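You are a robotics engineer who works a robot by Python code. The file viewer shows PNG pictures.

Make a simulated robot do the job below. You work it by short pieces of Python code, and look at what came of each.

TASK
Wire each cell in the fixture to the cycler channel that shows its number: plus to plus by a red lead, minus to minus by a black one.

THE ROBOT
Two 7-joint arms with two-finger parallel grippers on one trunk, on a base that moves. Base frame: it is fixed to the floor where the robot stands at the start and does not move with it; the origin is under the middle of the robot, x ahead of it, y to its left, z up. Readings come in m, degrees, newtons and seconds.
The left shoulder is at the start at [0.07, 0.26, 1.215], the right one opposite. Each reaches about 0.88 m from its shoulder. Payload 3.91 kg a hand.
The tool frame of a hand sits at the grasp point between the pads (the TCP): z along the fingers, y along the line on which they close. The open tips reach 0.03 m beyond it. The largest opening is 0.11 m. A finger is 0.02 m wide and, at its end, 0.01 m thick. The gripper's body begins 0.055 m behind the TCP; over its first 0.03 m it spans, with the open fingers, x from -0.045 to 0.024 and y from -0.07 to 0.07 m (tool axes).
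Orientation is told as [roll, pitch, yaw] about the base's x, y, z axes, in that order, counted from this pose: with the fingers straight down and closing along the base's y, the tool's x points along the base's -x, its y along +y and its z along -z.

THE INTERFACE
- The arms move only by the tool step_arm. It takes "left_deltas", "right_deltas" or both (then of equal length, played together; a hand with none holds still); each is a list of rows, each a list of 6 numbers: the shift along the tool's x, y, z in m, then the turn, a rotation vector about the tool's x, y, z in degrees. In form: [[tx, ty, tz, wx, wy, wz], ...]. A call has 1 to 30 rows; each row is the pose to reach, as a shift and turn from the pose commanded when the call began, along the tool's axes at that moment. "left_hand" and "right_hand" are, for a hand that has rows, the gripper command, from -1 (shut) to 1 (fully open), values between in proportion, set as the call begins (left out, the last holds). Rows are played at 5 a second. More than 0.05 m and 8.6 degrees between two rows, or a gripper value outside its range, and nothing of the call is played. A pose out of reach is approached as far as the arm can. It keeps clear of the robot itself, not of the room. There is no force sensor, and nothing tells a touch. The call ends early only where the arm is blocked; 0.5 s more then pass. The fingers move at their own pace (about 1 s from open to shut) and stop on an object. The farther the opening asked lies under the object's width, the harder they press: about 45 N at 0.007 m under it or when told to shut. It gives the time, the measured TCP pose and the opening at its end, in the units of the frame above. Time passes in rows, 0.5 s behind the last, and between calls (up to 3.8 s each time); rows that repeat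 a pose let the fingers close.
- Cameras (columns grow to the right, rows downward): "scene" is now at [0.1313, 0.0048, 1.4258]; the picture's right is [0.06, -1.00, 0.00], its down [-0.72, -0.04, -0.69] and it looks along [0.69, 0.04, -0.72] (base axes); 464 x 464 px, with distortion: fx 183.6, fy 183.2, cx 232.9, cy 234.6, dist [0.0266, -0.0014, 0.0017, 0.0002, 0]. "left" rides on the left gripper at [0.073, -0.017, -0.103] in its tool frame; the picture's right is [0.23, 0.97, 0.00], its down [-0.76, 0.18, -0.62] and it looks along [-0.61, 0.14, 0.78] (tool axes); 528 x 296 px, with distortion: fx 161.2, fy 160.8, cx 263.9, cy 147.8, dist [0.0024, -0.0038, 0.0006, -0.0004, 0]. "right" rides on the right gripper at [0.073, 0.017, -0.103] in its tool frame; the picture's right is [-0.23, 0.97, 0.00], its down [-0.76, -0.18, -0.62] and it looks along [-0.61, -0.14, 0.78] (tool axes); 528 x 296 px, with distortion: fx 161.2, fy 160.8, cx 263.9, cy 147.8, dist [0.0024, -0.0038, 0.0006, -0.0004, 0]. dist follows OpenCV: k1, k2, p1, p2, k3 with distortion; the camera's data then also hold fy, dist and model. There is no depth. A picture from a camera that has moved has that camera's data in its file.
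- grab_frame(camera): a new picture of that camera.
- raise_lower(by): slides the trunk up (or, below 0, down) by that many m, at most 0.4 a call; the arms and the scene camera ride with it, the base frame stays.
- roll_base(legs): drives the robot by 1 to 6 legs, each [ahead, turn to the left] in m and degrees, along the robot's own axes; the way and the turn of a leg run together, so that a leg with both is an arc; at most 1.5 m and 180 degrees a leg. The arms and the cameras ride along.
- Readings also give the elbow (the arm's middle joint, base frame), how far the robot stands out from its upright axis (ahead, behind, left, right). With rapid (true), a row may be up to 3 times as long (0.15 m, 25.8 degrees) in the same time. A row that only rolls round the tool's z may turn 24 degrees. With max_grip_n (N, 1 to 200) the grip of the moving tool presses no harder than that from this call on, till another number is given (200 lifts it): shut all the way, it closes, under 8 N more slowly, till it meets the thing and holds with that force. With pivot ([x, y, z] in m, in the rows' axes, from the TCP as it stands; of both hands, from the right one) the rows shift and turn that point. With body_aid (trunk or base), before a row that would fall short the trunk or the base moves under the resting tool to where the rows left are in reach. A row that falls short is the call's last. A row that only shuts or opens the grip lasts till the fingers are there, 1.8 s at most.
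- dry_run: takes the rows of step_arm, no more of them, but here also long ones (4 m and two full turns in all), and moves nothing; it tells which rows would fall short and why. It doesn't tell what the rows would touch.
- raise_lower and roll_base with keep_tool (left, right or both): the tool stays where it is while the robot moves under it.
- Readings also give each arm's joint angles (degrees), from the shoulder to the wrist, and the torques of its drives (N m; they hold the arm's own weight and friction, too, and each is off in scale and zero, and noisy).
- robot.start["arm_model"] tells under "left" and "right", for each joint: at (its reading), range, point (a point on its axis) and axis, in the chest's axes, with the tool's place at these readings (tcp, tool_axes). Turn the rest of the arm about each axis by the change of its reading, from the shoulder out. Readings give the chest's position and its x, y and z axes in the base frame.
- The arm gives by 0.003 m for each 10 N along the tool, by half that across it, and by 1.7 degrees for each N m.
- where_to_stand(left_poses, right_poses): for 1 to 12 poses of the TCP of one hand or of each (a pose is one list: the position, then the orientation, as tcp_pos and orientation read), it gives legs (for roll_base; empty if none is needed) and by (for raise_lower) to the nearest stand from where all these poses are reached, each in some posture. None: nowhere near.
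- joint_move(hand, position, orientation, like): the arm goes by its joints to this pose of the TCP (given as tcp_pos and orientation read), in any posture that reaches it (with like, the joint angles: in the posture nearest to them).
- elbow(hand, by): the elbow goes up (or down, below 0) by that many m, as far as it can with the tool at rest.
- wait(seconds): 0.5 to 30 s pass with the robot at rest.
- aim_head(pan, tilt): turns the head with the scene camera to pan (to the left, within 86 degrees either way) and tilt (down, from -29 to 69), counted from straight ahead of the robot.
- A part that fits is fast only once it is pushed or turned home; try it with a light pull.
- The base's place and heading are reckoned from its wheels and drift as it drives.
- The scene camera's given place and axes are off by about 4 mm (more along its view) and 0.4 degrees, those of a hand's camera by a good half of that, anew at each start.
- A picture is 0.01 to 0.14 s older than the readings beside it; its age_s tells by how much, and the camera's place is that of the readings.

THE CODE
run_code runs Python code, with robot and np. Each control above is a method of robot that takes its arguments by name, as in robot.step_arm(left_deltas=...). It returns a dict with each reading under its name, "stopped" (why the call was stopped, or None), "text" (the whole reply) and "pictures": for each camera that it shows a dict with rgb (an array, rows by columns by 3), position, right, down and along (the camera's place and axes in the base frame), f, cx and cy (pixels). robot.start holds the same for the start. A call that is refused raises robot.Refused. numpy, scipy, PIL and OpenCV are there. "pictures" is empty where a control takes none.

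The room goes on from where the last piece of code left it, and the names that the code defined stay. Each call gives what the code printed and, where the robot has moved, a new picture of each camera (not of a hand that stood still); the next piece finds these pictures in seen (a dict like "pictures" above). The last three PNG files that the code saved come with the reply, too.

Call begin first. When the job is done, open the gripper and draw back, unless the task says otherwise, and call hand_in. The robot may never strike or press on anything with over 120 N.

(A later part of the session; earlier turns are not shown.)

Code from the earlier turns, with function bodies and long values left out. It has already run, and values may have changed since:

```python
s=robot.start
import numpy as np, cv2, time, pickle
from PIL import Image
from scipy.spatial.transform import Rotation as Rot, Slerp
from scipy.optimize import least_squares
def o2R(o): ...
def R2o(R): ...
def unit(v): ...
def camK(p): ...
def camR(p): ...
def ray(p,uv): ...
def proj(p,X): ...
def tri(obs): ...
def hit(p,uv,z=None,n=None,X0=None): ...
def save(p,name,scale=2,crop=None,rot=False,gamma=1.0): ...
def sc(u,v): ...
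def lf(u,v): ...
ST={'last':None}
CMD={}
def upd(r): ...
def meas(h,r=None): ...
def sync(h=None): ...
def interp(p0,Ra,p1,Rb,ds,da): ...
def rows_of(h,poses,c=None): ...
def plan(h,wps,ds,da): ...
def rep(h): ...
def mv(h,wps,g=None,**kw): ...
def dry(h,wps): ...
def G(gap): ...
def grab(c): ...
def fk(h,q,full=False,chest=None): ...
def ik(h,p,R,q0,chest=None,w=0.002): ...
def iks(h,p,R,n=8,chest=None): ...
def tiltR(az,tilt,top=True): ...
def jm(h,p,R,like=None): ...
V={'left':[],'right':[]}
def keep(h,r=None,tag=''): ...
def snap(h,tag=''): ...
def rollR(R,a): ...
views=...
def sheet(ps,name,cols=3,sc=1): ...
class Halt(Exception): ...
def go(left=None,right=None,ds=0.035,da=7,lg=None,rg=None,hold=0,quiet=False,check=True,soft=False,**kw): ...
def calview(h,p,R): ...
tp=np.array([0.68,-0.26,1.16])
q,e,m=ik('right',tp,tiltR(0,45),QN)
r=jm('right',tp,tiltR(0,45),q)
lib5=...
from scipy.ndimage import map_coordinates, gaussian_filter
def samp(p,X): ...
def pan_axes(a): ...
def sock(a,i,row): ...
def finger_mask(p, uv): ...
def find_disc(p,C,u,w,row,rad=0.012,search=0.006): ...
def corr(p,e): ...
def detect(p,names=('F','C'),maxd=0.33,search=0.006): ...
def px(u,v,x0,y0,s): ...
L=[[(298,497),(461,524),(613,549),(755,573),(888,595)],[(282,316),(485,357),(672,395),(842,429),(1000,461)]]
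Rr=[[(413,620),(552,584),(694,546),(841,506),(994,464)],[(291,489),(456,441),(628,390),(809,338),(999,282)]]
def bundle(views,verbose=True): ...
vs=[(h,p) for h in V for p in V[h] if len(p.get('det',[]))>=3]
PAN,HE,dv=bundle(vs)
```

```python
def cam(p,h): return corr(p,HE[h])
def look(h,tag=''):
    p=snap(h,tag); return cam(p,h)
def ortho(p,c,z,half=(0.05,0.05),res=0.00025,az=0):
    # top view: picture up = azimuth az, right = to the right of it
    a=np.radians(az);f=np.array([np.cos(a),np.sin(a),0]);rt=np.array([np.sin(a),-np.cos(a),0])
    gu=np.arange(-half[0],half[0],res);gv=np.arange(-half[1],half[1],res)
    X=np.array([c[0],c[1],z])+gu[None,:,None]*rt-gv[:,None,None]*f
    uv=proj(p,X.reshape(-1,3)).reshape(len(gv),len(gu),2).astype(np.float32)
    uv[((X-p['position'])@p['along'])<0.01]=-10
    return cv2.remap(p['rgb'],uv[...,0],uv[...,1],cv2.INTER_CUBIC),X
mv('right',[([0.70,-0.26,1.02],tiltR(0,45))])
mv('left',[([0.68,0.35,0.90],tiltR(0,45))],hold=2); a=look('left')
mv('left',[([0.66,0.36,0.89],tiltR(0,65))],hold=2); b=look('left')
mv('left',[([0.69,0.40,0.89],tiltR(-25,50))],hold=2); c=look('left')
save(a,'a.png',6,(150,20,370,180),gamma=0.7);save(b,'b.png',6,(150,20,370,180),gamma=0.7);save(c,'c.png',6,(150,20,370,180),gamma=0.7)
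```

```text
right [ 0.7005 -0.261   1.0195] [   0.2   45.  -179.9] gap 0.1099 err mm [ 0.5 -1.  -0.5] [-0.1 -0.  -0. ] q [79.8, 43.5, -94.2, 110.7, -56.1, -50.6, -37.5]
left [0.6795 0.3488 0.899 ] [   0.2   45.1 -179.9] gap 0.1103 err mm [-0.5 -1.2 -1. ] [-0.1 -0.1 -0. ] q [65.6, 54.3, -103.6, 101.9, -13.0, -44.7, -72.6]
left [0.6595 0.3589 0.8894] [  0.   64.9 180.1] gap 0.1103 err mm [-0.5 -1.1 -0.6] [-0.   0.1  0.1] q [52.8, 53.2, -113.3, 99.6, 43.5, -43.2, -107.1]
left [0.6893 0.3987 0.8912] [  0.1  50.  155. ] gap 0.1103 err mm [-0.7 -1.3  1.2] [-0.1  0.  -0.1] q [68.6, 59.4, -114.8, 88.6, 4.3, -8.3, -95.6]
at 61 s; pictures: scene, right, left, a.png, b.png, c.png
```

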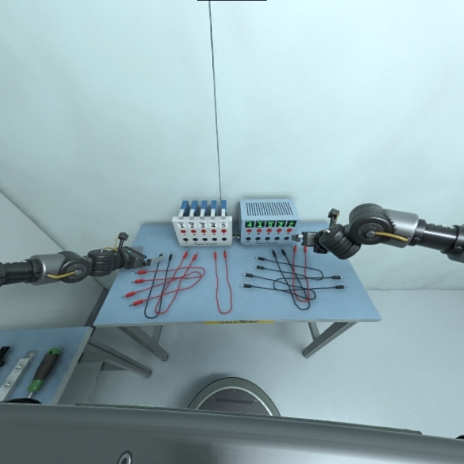

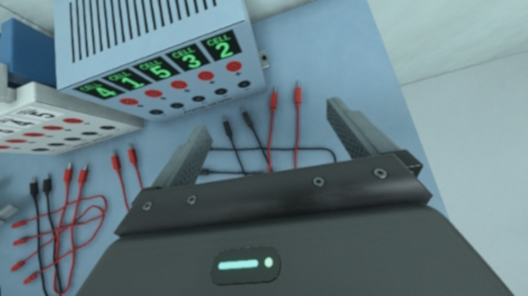

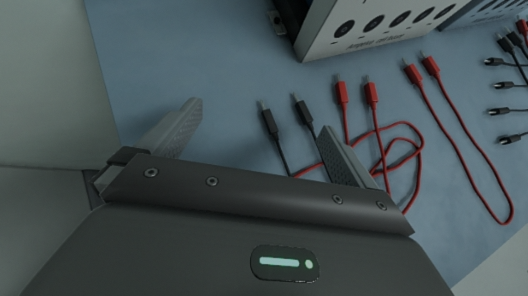

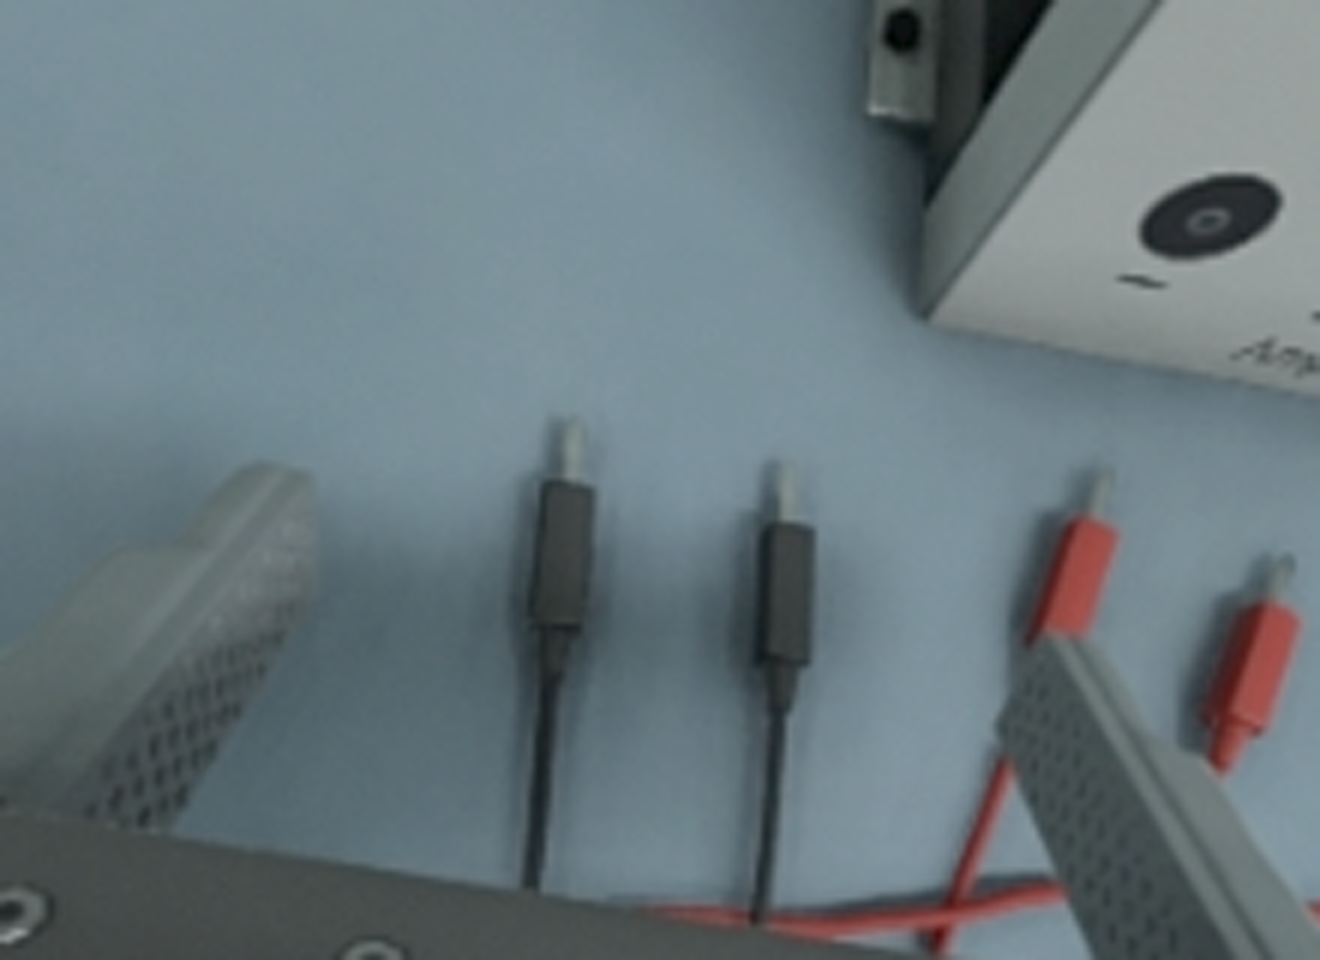

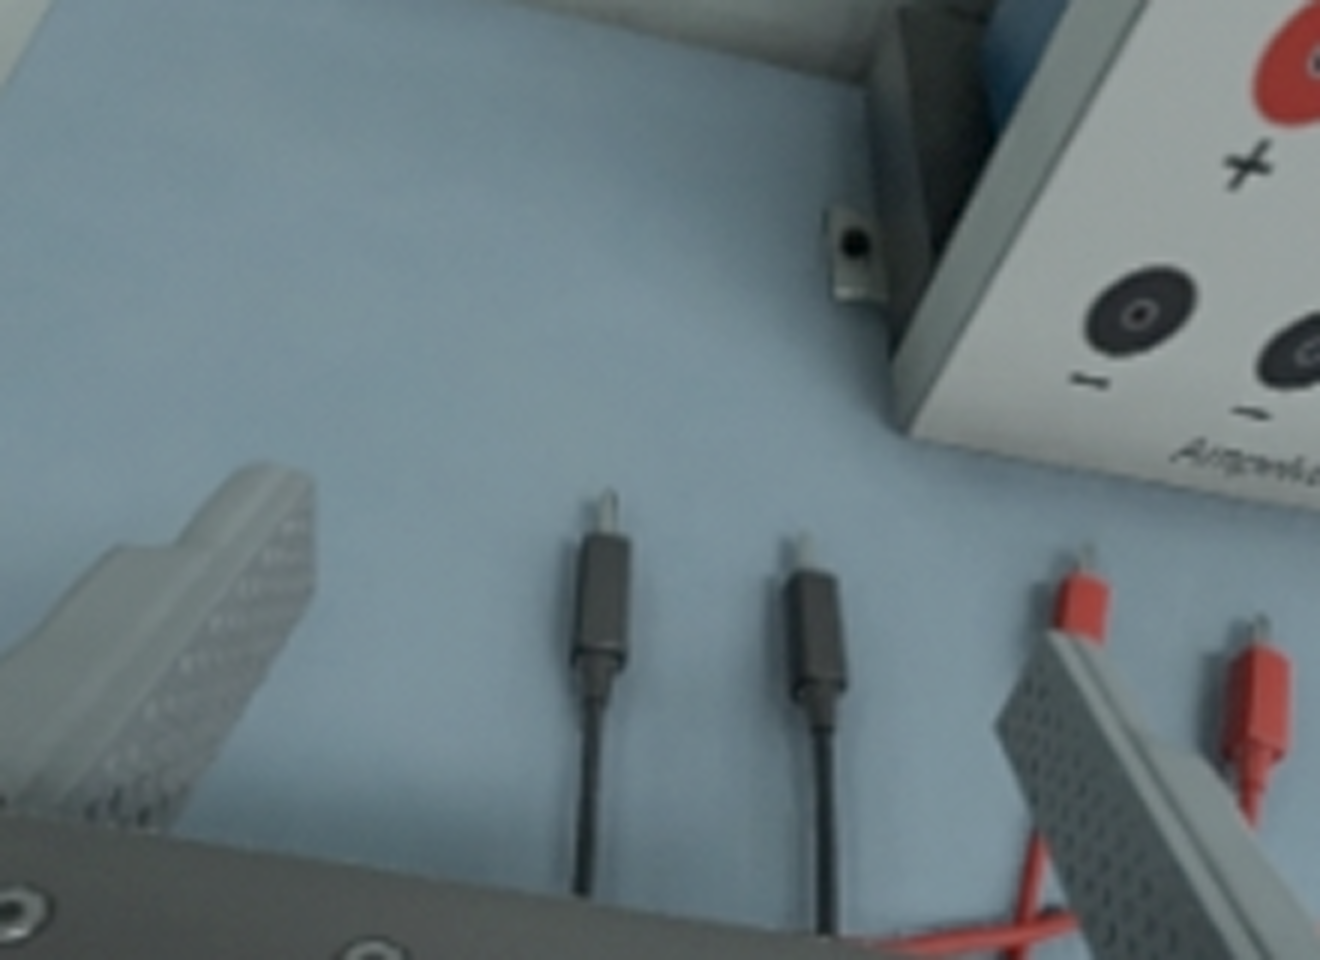

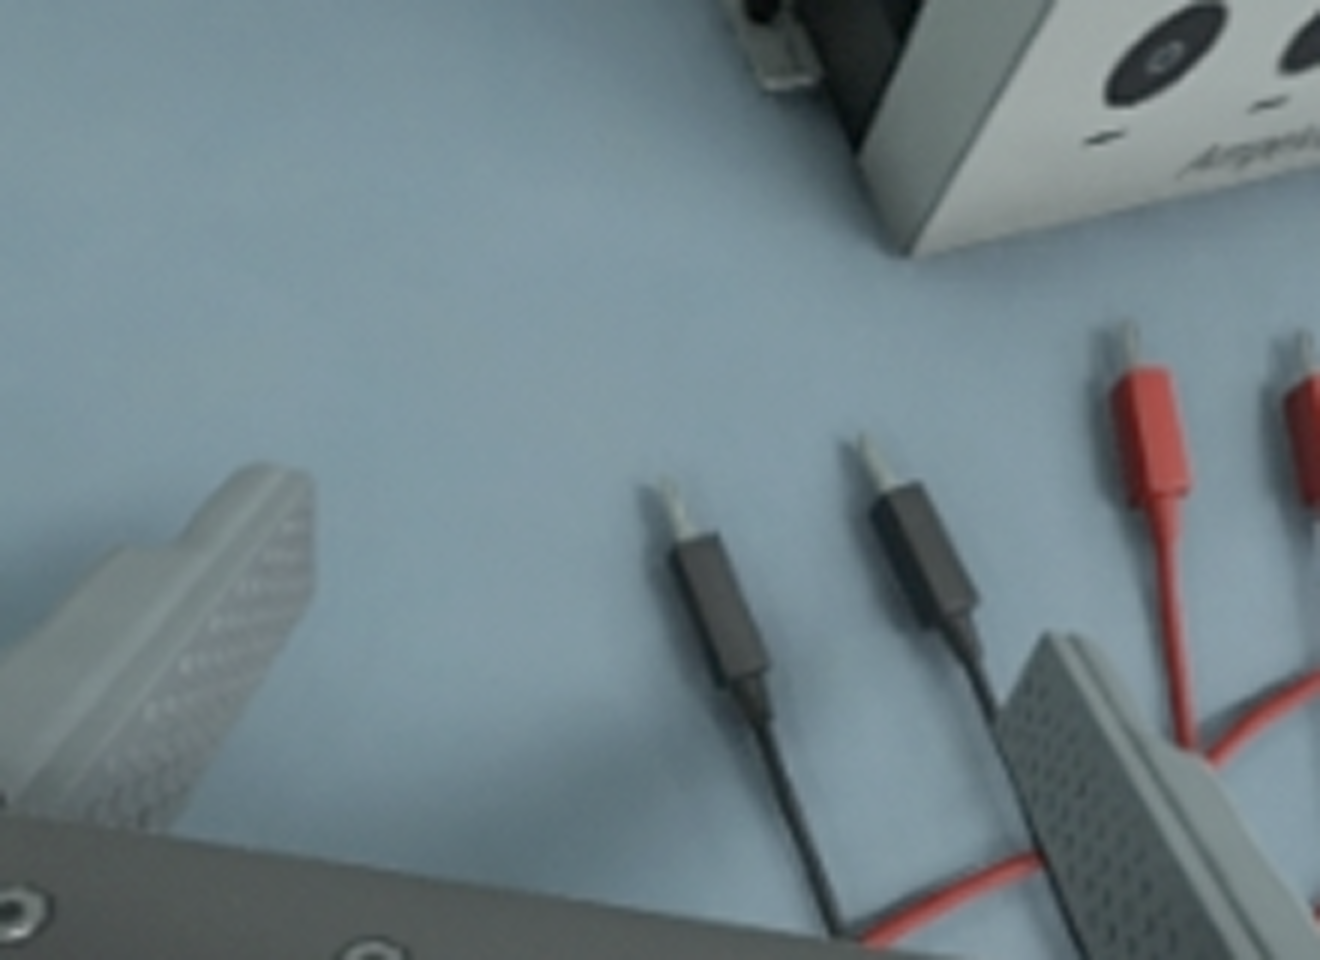

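```python
def T3(pa,pb,pc): return tri([(a,px(*pa,150,20,6)),(b,px(*pb,150,20,6)),(c,px(*pc,150,20,6))])
for nm,t in dict(FL=((543,481),(583,534),(677,541)),FR=((594,486),(631,538),(718,534)),RL=((531,625),(575,650),(728,678)),RR=((581,630),(624,655),(771,668)),tip=((572,417),(608,490),(661,478)),foot=((930,320),(910,434),(912,257))).items(): print(nm,T3(*t))
for z in [0.836]:
    ims=[ortho(p,(0.715,0.335),z,(0.05,0.06))[0] for p in (a,b,c)]
    save(np.hstack(ims),'a.png',1,gamma=0.7)
p0=cam(s['pictures']['left'],'left')
save(ortho(p0,(0.66,0.1),0.826,(0.5,0.27),res=0.0007)[0],'b.png',1,gamma=0.8)
```

```text
FL (array([0.7345, 0.3775, 0.8339]), [0.02, 1.33, 1.46])
FR (array([0.7355, 0.3678, 0.8334]), [0.43, 0.66, 0.4])
RL (array([0.7055, 0.375 , 0.8325]), [0.24, 1.21, 1.15])
RR (array([0.7061, 0.3654, 0.8326]), [0.39, 0.84, 0.49])
tip (array([0.7511, 0.3745, 0.8293]), [0.15, 0.49, 0.41])
foot (array([0.7943, 0.2998, 0.8262]), [0.31, 0.3, 0.19])
at 61 s; pictures: a.png, b.png
```

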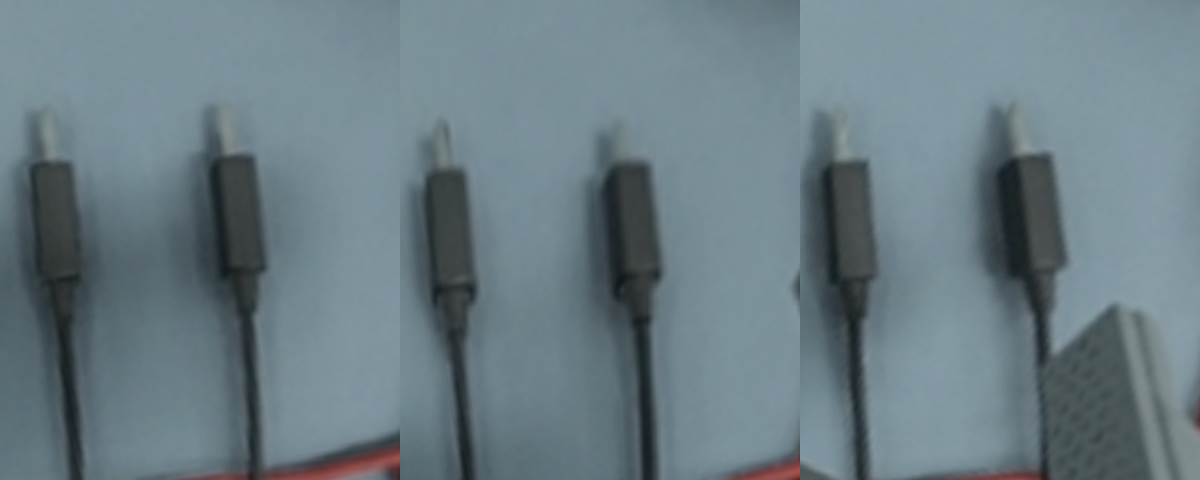

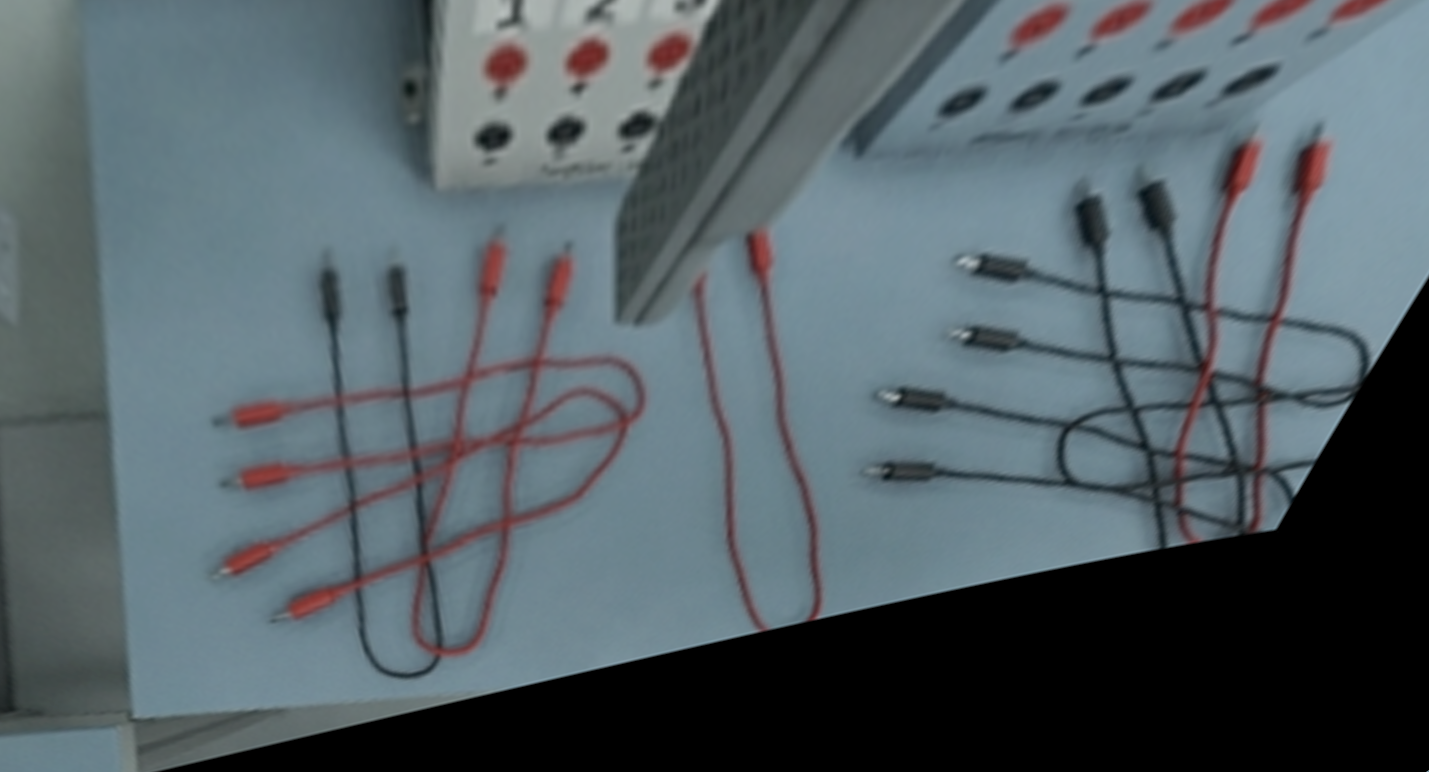

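```python
ZT=0.824
go(left=[([0.64,0.33,0.97],tiltR(0,40)),([0.56,0.31,0.93],tiltR(0,25))],right=[([0.58,-0.25,0.95],tiltR(0,25))],hold=2)
a=look('left');b=look('right')
save(ortho(a,(0.62,0.30),0.828,(0.2,0.16),res=0.0003)[0],'a.png',1,gamma=0.8)
save(ortho(b,(0.66,-0.22),0.828,(0.24,0.17),res=0.0003)[0],'b.png',1,gamma=0.8)
```

```text
left [0.5617 0.3088 0.9306] [ -0.1  25.3 180. ] gap 0.1103 err mm [ 1.7 -1.2  0.6] [ 0.1 -0.3  0. ] q [83.6, 50.2, -114.1, 122.6, -55.5, -42.0, -26.5]
right [ 0.5792 -0.2518  0.9483] [   0.1   25.2 -180. ] gap 0.1099 err mm [-0.8 -1.8 -1.7] [-0.1 -0.2 -0. ] q [80.1, 40.3, -102.8, 121.1, -71.6, -41.0, -13.0]
at 63 s; pictures: scene, right, left, a.png, b.png
```

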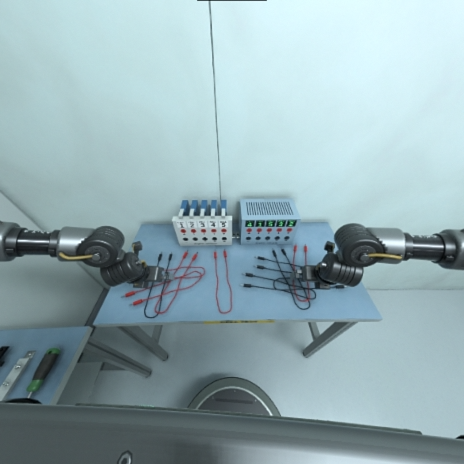

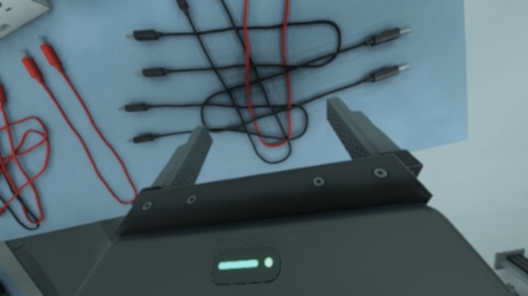

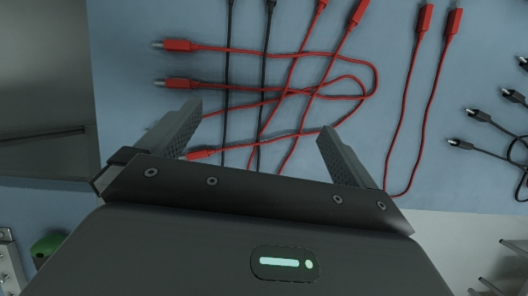

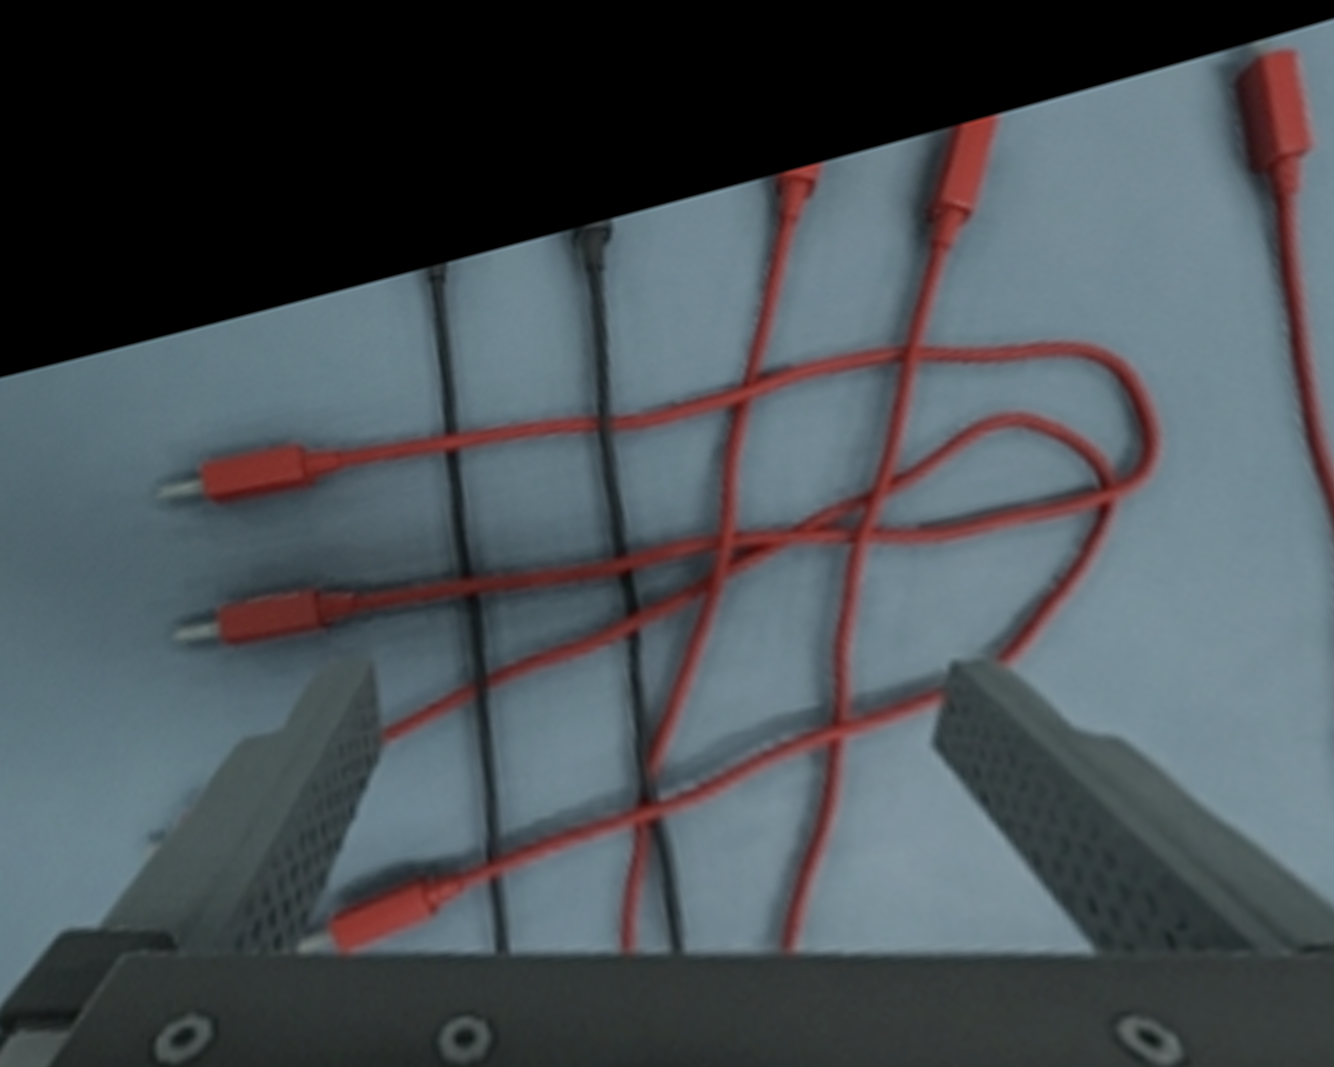

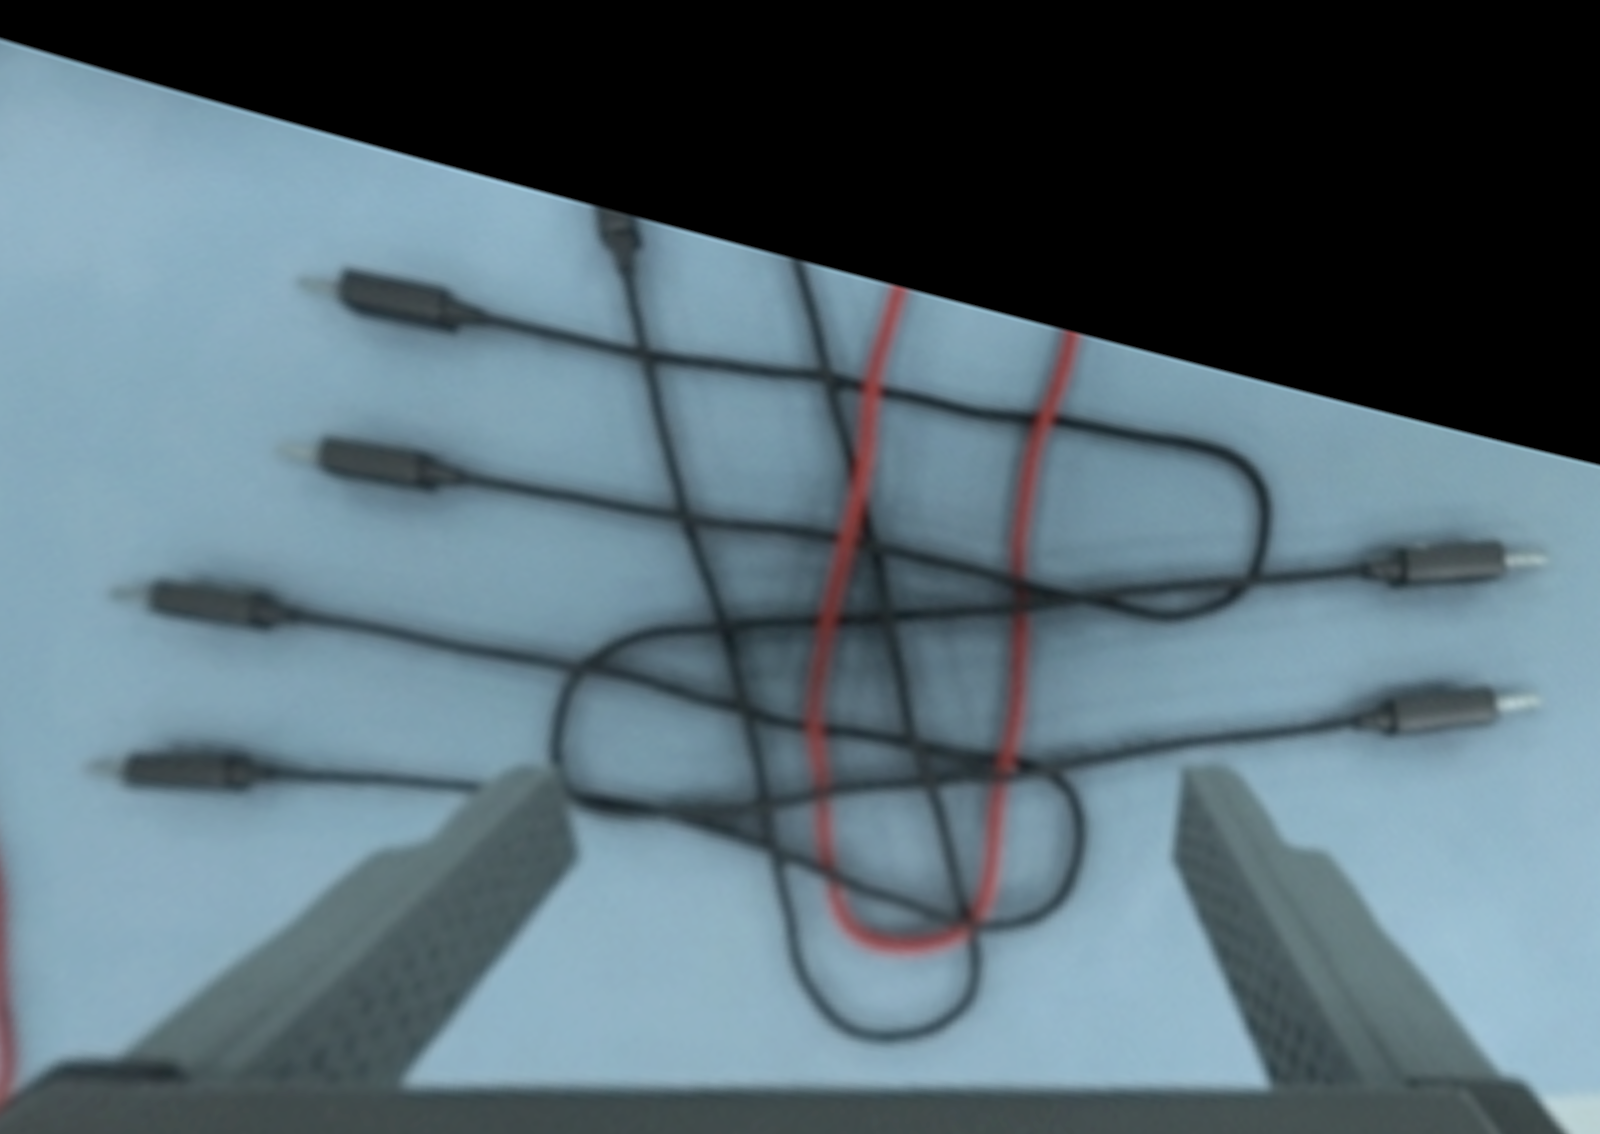

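```python
lib6=r'''
PL,PW,PIN=0.030,0.010,0.017
def plugR(az,pitch=0,roll=0):
    # columns: axis, left, up ; pitch>0 = tip up
    return Rot.from_euler('xyz',[roll,-pitch,az],degrees=True).as_matrix()
def plug_polys(p,O,R,L=None,W=None,pin=None):
    L=L or PL;W=W or PW;pin=pin or PIN;h=W/2
    c=R.T@(p['position']-O); P=lambda X:proj(p,O+np.array(X)@R.T)
    def ring(s,r): return [(s,r*np.cos(t),r*np.sin(t)) for t in np.linspace(0,2*np.pi,12,endpoint=False)]
    def hull(X):
        uv=P(X); return uv[cv2.convexHull(uv.astype(np.float32),returnPoints=False).ravel()]
    faces=[]
    if c[2]>h: faces.append(('top',P([(0,h,h),(0,-h,h),(-L,-h,h),(-L,h,h)])))
    if c[2]<-h: faces.append(('top',P([(0,h,-h),(0,-h,-h),(-L,-h,-h),(-L,h,-h)])))
    if abs(c[1])>h:
        y=h*np.sign(c[1]); faces.append(('side',P([(0,y,h),(0,y,-h),(-L,y,-h),(-L,y,h)])))
    if c[0]>0: faces.append(('end',P([(0,h,h),(0,-h,h),(0,-h,-h),(0,h,-h)])))
    if c[0]<-L: faces.append(('end',P([(-L,h,h),(-L,-h,h),(-L,-h,-h),(-L,h,-h)])))
    pn=('pin',hull(ring(0,.002)+ring(pin-.002,.002)+ring(pin,.001)))
    rl=[('tail',hull(ring(-L-.012,.0018)+ring(-L-.02,.0018))),('tail',hull(ring(-L,.0038)+ring(-L-.012,.0022)))]
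    return ([pn] if c[0]<=0 else [])+(rl if c[0]>=-L else [])+faces+([pn] if c[0]>0 else [])+(rl if c[0]<-L else [])
CL={'top':1,'side':2,'end':3,'pin':4,'tail':5}
def plug_basis(p,O,R,box,sig,SS=8,**kw):
    x0,y0,x1,y1=box; lab=np.zeros(((y1-y0)*SS,(x1-x0)*SS),np.uint8)
    for nm,uv in plug_polys(p,O,R,**kw):
        cv2.fillConvexPoly(lab,np.round((((uv-[x0,y0])+.5)*SS-.5)*16).astype(np.int32),CL[nm],lineType=cv2.LINE_8,shift=4)
    return [cv2.GaussianBlur(cv2.resize((lab==k).astype(np.float32),(x1-x0,y1-y0),interpolation=cv2.INTER_AREA),(0,0),sig) for k in range(1,6)]
SIG={'left':0.7,'right':0.95}
def fit_plug(p,posefn,x0,steps,sig=0.8,srange=(-0.038,0.022),marg=0.011,mask=None,extra=None,bg=None):
    x=np.array(x0,float); steps=np.array(steps,float)
    for outer in range(2):
        o=posefn(x); O,R=o[:2]
        X=np.array([(s,a,b) for s in srange for a,b in((marg,0),(-marg,0),(0,marg),(0,-marg),(marg*.7,marg*.7),(-marg*.7,marg*.7),(marg*.7,-marg*.7),(-marg*.7,-marg*.7))])
        uv=proj(p,O+X@R.T); H,W=p['rgb'].shape[:2]
        box=(max(0,int(uv[:,0].min())-4),max(0,int(uv[:,1].min())-4),min(W,int(uv[:,0].max())+5),min(H,int(uv[:,1].max())+5))
        m=np.zeros((H,W),np.uint8); cv2.fillConvexPoly(m,cv2.convexHull(np.round(uv).astype(np.int32)),1)
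        if mask is not None: m[mask]=0
        m=m[box[1]:box[3],box[0]:box[2]]>0
        I=p['rgb'][box[1]:box[3],box[0]:box[2]][m].astype(float)
        yy,xx=np.nonzero(m); xx=(xx-xx.mean())/20; yy=(yy-yy.mean())/20
        ex=[e[box[1]:box[3],box[0]:box[2]][m] for e in (extra or [])]
        def f(x):
            o=posefn(x); B=plug_basis(p,o[0],o[1],box,sig,**(o[2] if len(o)>2 else {}))
            S=sum(B); b=1-S; body=S-B[3]
            A=np.stack([t[m] for t in B]+[b[m],b[m]*xx,b[m]*yy,(b*cv2.GaussianBlur(body,(0,0),3.0))[m]]+[e*b[m] for e in ex],1)
            lam=np.zeros((3,A.shape[1])); lam[0,[0,1]]=1,-1; lam[1,[0,2]]=1,-1; lam[2,[0,4]]=1,-1
            co=np.linalg.lstsq(np.vstack([A,lam*0.5]),np.vstack([I,np.zeros((3,3))]),rcond=1e-6)[0]
            return (A@co-I).ravel()
        for it in range(8):
            r=f(x); J=np.stack([(f(x+d)-f(x-d))/2 for d in np.diag(steps)],1)
            w=1/(1+(r/(3*max(np.median(np.abs(r))*1.5,2)))**2)
            dx=-np.linalg.solve((J.T*w)@J+1e-3*np.eye(len(x)),(J.T*w)@r); dx=np.clip(dx,-5,5)
            x=x+dx*steps
            if np.abs(dx).max()<0.05: break
    return x,float(np.sqrt(np.mean(f(x)**2)))
def overlay(p,items,c,half=35,scale=8,gamma=0.7,pts=()):
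    H,W=p['rgb'].shape[:2]; u,v=np.round(c).astype(int); hx,hy=(half,half) if np.isscalar(half) else half
    im=cv2.copyMakeBorder(p['rgb'],300,300,300,300,cv2.BORDER_CONSTANT)[300+v-hy:300+v+hy,300+u-hx:300+u+hx]
    im=cv2.resize((255*(im/255.)**gamma).astype(np.uint8),None,fx=scale,fy=scale,interpolation=cv2.INTER_CUBIC)
    T=lambda uv:np.round(((uv-[u-hx,v-hy]+.5)*scale-.5)*16).astype(np.int32)
    for O,R in items:
        for nm,uv in plug_polys(p,O,R):
            if nm!='tail': cv2.polylines(im,[T(uv)],True,(255,255,0),1,cv2.LINE_AA,4)
    for X in pts: cv2.circle(im,tuple(int(t) for t in T(proj(p,X))),40,(0,255,0),1,cv2.LINE_AA,4)
    return im
def coarse_plug(p,c,az,colour,rng=0.015,daz=25):
    best=None; res=0.0005
    for a in np.arange(az-daz,az+daz+1,4):
        im,X=ortho(p,c,ZT+0.008,(rng+0.012,rng+0.045),res,a); im=im.astype(np.float32)
        f=(im[...,0]-im[...,1]) if colour=='r' else -im[...,2]
        T=np.zeros((120,44),np.float32); T[20:80,12:32]=1; T[80:100,17:27]=1; T[100:,19:25]=1
        T=cv2.GaussianBlur(T,(0,0),2)
        m=cv2.matchTemplate(f,T,cv2.TM_CCOEFF_NORMED); m[:max(0,int((0.045-0.01)/res))]=-1
        j,i=np.unravel_index(m.argmax(),m.shape)
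        if best is None or m.max()>best[0]: best=(m.max(),X[j+20,i+22],a)
    return best
def table_plug(p,h,c,az,colour,rng=0.015,daz=25):
    # c: guess of the middle of the body's front face
    a=np.radians(az); c0=np.array(c[:2])-0.0*np.array([np.cos(a),np.sin(a)])
    best=None; res=0.0005
    T=np.zeros((120,44),np.float32); T[20:80,12:32]=1; T[80:100,17:27]=1; T[100:,19:25]=1; T=cv2.GaussianBlur(T,(0,0),2)
    for a in np.arange(az-daz,az+daz+1,4):
        cc=c0-0.02*np.array([np.cos(np.radians(a)),np.sin(np.radians(a))])
        im,X=ortho(p,cc,ZT+0.007,(rng+0.011,rng+0.03),res,a); im=im.astype(np.float32)
        f=(im[...,0]-im[...,1]) if colour=='r' else -im[...,2]
        m=cv2.matchTemplate(f,T,cv2.TM_CCOEFF_NORMED); j,i=np.unravel_index(m.argmax(),m.shape)
        if best is None or m.max()>best[0]: best=(m.max(),X[j+20,i+22],a)
    fn=lambda x:(np.array([x[0],x[1],ZT+PW/2]),plugR(x[2]))
    x,e=fit_plug(p,fn,[best[1][0],best[1][1],best[2]],[.0003,.0003,.7],SIG[h])
    return x,e,best[0]
'''
open('lib6.py','w').write(lib6); exec(lib6)
ims=[]
for p in V['left'][11:14]:
    q=cam(p,'left')
    for c0 in [(0.735,0.372),(0.737,0.327)]:
        x,e,m=table_plug(q,'left',c0,4,'k'); print(x,round(e,1),round(m,2))
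        O=np.array([x[0],x[1],ZT+.005]); ims.append(overlay(q,[(O,plugR(x[2]))],proj(q,O-plugR(x[2])[:,0]*.01),half=(20,30)))
        y,e=fit_plug(q,lambda x:(np.array([x[0],x[1],ZT+.005]),plugR(x[2]),dict(L=x[3],W=x[4],pin=x[5])),np.r_[x,PL,PW,PIN],[.0003,.0003,.7,.0003,.0003,.0005],0.7); print('   ',y,e)
sheet(ims,'a.png',6)
```

```text
[0.7346 0.3747 8.1407] 7.5 0.75
    [0.7338 0.3747 8.0123 0.0275 0.0125 0.0165] 6.461058682834052
[0.7362 0.3291 7.1588] 8.6 0.74
    [0.7354 0.3291 8.1372 0.0279 0.0127 0.0158] 7.522270937298803
[0.7341 0.3754 5.92  ] 6.6 0.82
    [0.7332 0.3756 6.3509 0.0279 0.0107 0.015 ] 6.388283400218536
[0.7356 0.3284 6.7894] 7.8 0.74
    [0.7347 0.3292 8.0905 0.0287 0.0116 0.0144] 7.368292235956078
[0.7346 0.3756 7.0364] 8.9 0.73
    [0.735  0.3756 6.7214 0.0322 0.0103 0.0151] 8.699760144969934
[0.7363 0.3291 9.4435] 11.2 0.72
    [ 0.7362  0.3289 10.3835  0.0284  0.0112  0.0156] 10.657947049407387
at 63 s; pictures: a.png
```

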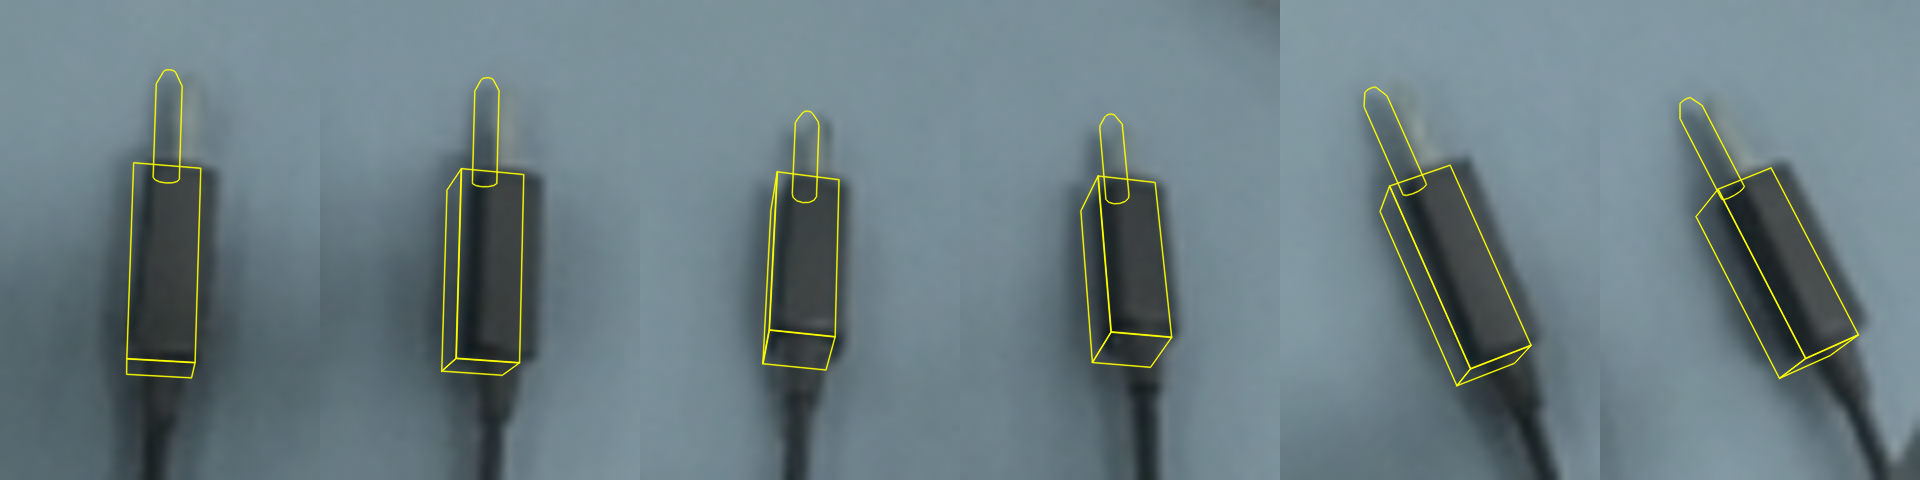

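```python
lib6=lib6.replace("(b*cv2.GaussianBlur(body,(0,0),3.0))[m]]","(b*cv2.GaussianBlur(body,(0,0),3.0))[m]]+([(b*np.roll(cv2.GaussianBlur(S,(0,0),1.3),sh,(0,1)))[m] for sh in ((3,0),(-3,0),(0,3),(0,-3))] if bg else [])").replace("[.0003,.0003,.7],SIG[h])","[.0003,.0003,.7],SIG[h],bg=True)")
open('lib6.py','w').write(lib6); exec(lib6)
KC=np.array([-0.01,0,0.03]); BACK=0.019; TILT=45
def grasp_pose(O,az,dz=0.0,tilt=None,back=None):
    R=tiltR(az,TILT if tilt is None else tilt); a=plugR(az)[:,0]
    return np.array([O[0],O[1],ZT+dz])-(back or BACK)*a-R@KC,R
def showfit(q,x,name='a.png'):
    O=np.array([x[0],x[1],ZT+.005]); im=overlay(q,[(O,plugR(x[2]))],proj(q,O-plugR(x[2])[:,0]*.01),half=(50,35),scale=6); Image.fromarray(im).save(name)
go(right=[([0.66,-0.26,1.0],tiltR(0,40))],quiet=True)
mv('left',[grasp_pose((0.735,0.373),6,0.06),grasp_pose((0.735,0.373),6,0.025)],g=G(0.04),hold=2)
a=look('left'); x,e,m=table_plug(a,'left',(0.735,0.373),6,'k'); print(x,e,m); showfit(a,x)
```

```text
left [0.7017 0.3698 0.8771] [  -0.1   45.2 -173.8] gap 0.0397 err mm [-0.3  0.3 -0.2] [ 0.1 -0.2  0.3] q [70.6, 48.9, -114.2, 93.5, -10.9, -44.1, -62.7]
[0.7366 0.3751 5.8949] 9.484810097807474 0.7228801
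at 66 s; pictures: scene, right, left, a.png
```

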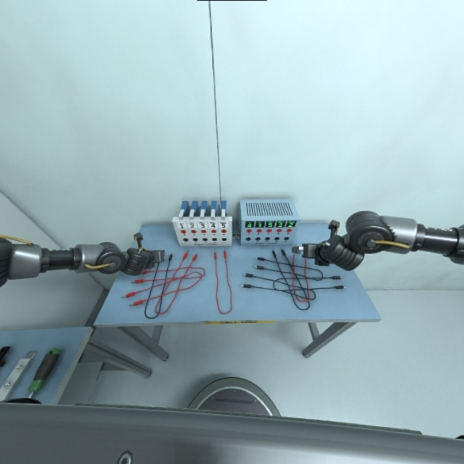

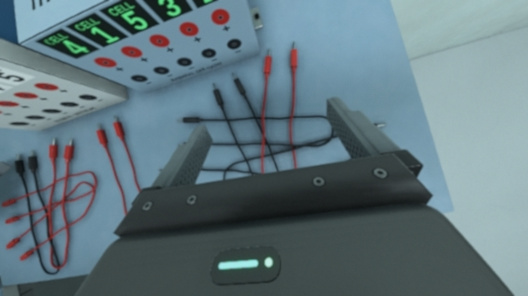

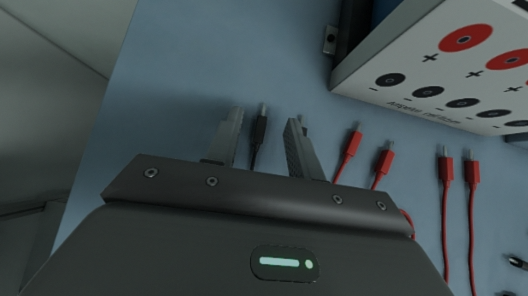

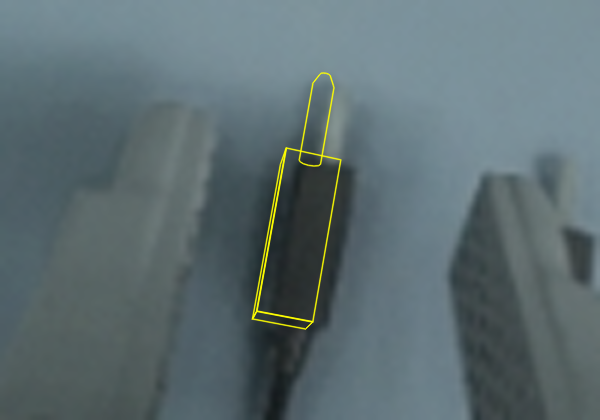

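```python
fn=lambda x:(np.array([x[0],x[1],ZT+PW/2]),plugR(x[2]))
for q in [a]+[cam(p,'left') for p in V['left'][11:14]]:
  for dy in (-0.003,-0.0015,0,0.002):
    print(dy,fit_plug(q,fn,[0.735,0.373+dy,5],[.0003,.0003,.7],0.7,bg=True,marg=0.009))
save(ortho(a,(0.72,0.373),ZT+0.01,(0.03,0.04),0.0001)[0],'a.png',1,gamma=0.6)
```

```text
-0.003 (array([0.7364, 0.3724, 2.7523]), 7.424242067733331)
-0.0015 (array([0.7364, 0.3725, 2.5244]), 7.663944094315168)
0 (array([0.7367, 0.3728, 2.5781]), 8.49112405544637)
0.002 (array([0.7361, 0.3751, 6.2289]), 8.630582323859688)
-0.003 (array([0.7354, 0.372 , 5.8371]), 6.2094808346619415)
-0.0015 (array([0.7354, 0.372 , 5.889 ]), 6.138545473992242)
0 (array([0.7354, 0.372 , 5.8669]), 6.129623383491768)
0.002 (array([0.734 , 0.3749, 7.4431]), 6.201121376053684)
-0.003 (array([0.7345, 0.3736, 4.7303]), 5.198698207395813)
-0.0015 (array([0.7345, 0.3736, 4.7217]), 5.205773359928915)
0 (array([0.7345, 0.3736, 4.7164]), 5.202527356212393)
0.002 (array([0.7345, 0.3736, 4.6646]), 5.039005271633114)
-0.003 (array([0.7357, 0.3721, 4.6113]), 5.766947117901365)
-0.0015 (array([0.7357, 0.3721, 4.6333]), 5.763694065166568)
0 (array([0.7357, 0.3721, 4.615 ]), 5.725874822600329)
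0.002 (array([0.7354, 0.3731, 6.3538]), 6.804759149134141)
at 66 s; pictures: a.png
```

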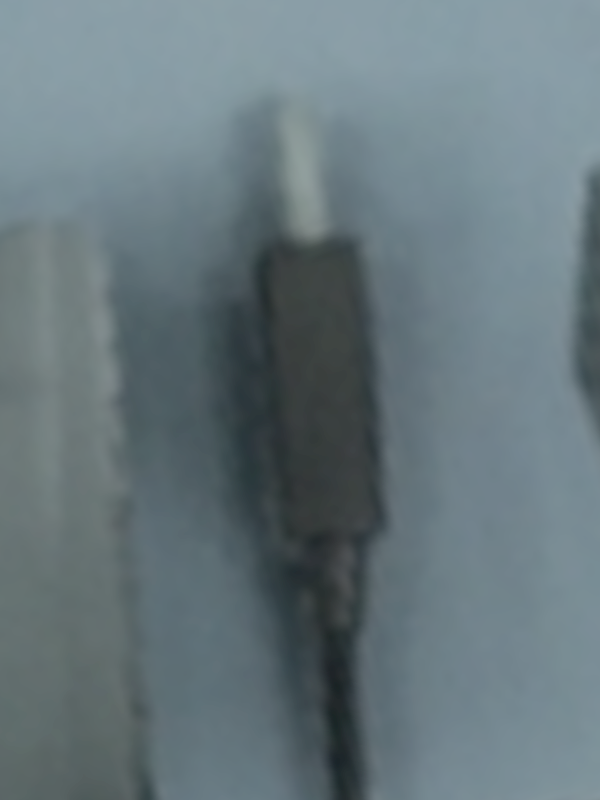

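```python
lib6=lib6.replace("""    x,e=fit_plug(p,fn,[best[1][0],best[1][1],best[2]],[.0003,.0003,.7],SIG[h],bg=True)""","""    l=plugR(best[2])[:,1]
    x,e=min([fit_plug(p,fn,[best[1][0]+d*l[0],best[1][1]+d*l[1],best[2]],[.0003,.0003,.7],SIG[h],bg=True,marg=0.009) for d in (-0.0035,-0.001,0.002)],key=lambda t:t[1])""")
open('lib6.py','w').write(lib6); exec(lib6)
O=(0.7357,0.3723);az=4.5
mv('left',[grasp_pose(O,az,0.008)],g=G(0.032),ds=0.01,hold=1)
for dz in [0.005,0.003,0.002,0.001,0,-0.001,-0.002,-0.003,-0.004]:
    r=mv('left',[grasp_pose(O,az,dz)],hold=1,quiet=True,check=False)
    p,R=meas('left'); pf,Rf=fk('left',r['left_joint angles']); c=grab('left')
    e=(p-CMD['left'][0])*1e3
    print(dz,e.round(1),((pf-CMD['left'][0])*1e3).round(1),np.round((c['position']-CMD['left'][0]-CMD['left'][1]@[0.0733,-0.017,-0.1025])*1e3,1),np.degrees(Rot.from_matrix(R@CMD['left'][1].T).as_rotvec()).round(1),r['left_joint torques'])
    if e[2]>2.0: break
```

```text
left [0.7018 0.3694 0.8604] [  -0.1   45.2 -175.5] gap 0.032 err mm [-0.9 -0.3  0.1] [ 0.1 -0.2  0.1] q [69.0, 48.2, -115.4, 91.0, -7.1, -41.7, -65.7]
0.005 [-0.5 -0.6  0.4] [-1.  -1.3 -0.2] [1.2 0.1 0.7] [ 0.  -0.2  0. ] [19.84, 3.72, 6.0, -1.08, 1.36, -0.74, -0.14]
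0.003 [-1.7  0.1  0.1] [-0.6 -0.2 -0.1] [0.2 0.4 1.4] [ 0.  -0.2  0. ] [19.61, 3.5, 5.89, -0.83, 1.34, -0.83, -0.16]
0.002 [ 0.3  0.6 -1.3] [-0.5  0.1 -0.6] [ 0.9  0.2 -0.8] [ 0.  -0.2  0. ] [19.98, 3.59, 5.63, -0.95, 1.38, -0.82, -0.16]
0.001 [ 0.5  0.6 -0.5] [-0.4 -1.1  0.4] [1.  0.2 0. ] [ 0.  -0.2  0. ] [19.72, 3.56, 5.88, -1.16, 1.37, -0.71, -0.15]
0 [-1.2  0.4 -1.2] [-1.4 -0.4 -0.3] [-2.  -0.6 -0.2] [ 0.1 -0.2  0.1] [19.68, 3.84, 5.92, -1.13, 1.3, -0.77, -0.12]
-0.001 [0.4 0.2 0.6] [ 0.4  0.3 -0.1] [-0.3 -0.4  0.7] [ 0.  -0.2  0. ] [19.58, 3.44, 6.09, -1.14, 1.21, -0.82, -0.09]
-0.002 [ 0.2 -1.1 -0.5] [ 0.9  0.2 -0. ] [0.5 1.1 1. ] [ 0.  -0.2  0. ] [19.58, 3.44, 5.75, -1.37, 1.35, -0.73, -0.18]
-0.003 [-0.6  1.  -0.2] [-0.3  0.9 -0.7] [ 0.1 -0.1 -0.3] [ 0.  -0.2  0. ] [19.4, 3.6, 5.81, -1.37, 1.32, -0.68, -0.17]
-0.004 [-0.6  1.   0.6] [-0.3  0.8  0.3] [ 0.1 -0.1  0.5] [ 0.  -0.2  0. ] [20.18, 4.08, 5.75, -0.93, 1.3, -0.78, -0.11]
at 72 s; pictures: scene, left
```

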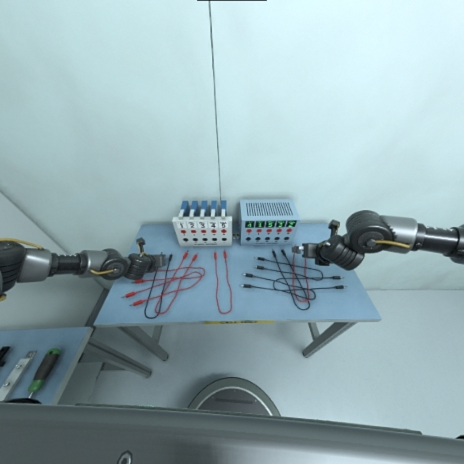

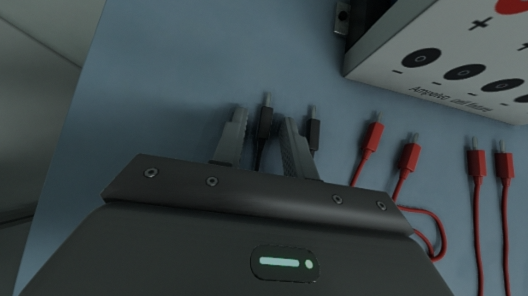

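```python
def tool_cam(h):
    ps=V[h]; pos=np.mean([p['R'].T@(cam(p,h)['position']-p['tcp']) for p in ps],0)
    Rm=np.mean([camR(cam(p,h))@p['R'] for p in ps],0); U,_,Vt=np.linalg.svd(Rm); Rm=U@Vt
    q={k:ps[0][k] for k in ('f','fy','cx','cy','dist')}; q['position']=pos; q['right'],q['down'],q['along']=Rm
    return q
TC={h:tool_cam(h) for h in V}; print(TC)
for uv,y in [((312,470),-.0552),((316,597),-.0552),((1050,632),.0552),((997,722),.0552)]:
    print(hit(TC['left'],px(*uv,150,20,6),n=np.array([0,1.,0]),X0=[0,y,0]))
for uv,y in [((472,626),-.055),((514,708),-.055),((1088,495),.055),((1084,588),.055)]:
    print(hit(TC['right'],px(*uv,110,0,5),n=np.array([0,1.,0]),X0=[0,y,0]))
a=look('left'); save(a,'a.png',10,(215,80,335,180),gamma=0.6)
```

```text
{'left': {'f': 161.2, 'fy': 160.8, 'cx': 263.9, 'cy': 147.8, 'dist': array([ 0.0024, -0.0038,  0.0006, -0.0004,  0.    ]), 'position': array([ 0.0727, -0.0183, -0.1025]), 'right': array([ 0.226 ,  0.9741, -0.0028]), 'down': array([-0.7602,  0.1746, -0.6258]), 'along': array([-0.6091,  0.1436,  0.78  ])}, 'right': {'f': 161.2, 'fy': 160.8, 'cx': 263.9, 'cy': 147.8, 'dist': array([ 0.0024, -0.0038,  0.0006, -0.0004,  0.    ]), 'position': array([ 0.0727,  0.016 , -0.1028]), 'right': array([-0.2254,  0.9743, -0.0001]), 'down': array([-0.76  , -0.1759, -0.6256]), 'along': array([-0.6096, -0.141 ,  0.7801])}}
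[ 0.0134 -0.0552  0.0231]
[-0.0069 -0.0552  0.0244]
[0.0098 0.0552 0.0289]
[-0.0091  0.0552  0.0302]
[ 0.0107 -0.055   0.0264]
[-0.0081 -0.055   0.0257]
[0.0112 0.055  0.0255]
[-0.0071  0.055   0.027 ]
at 72 s; pictures: a.png
```

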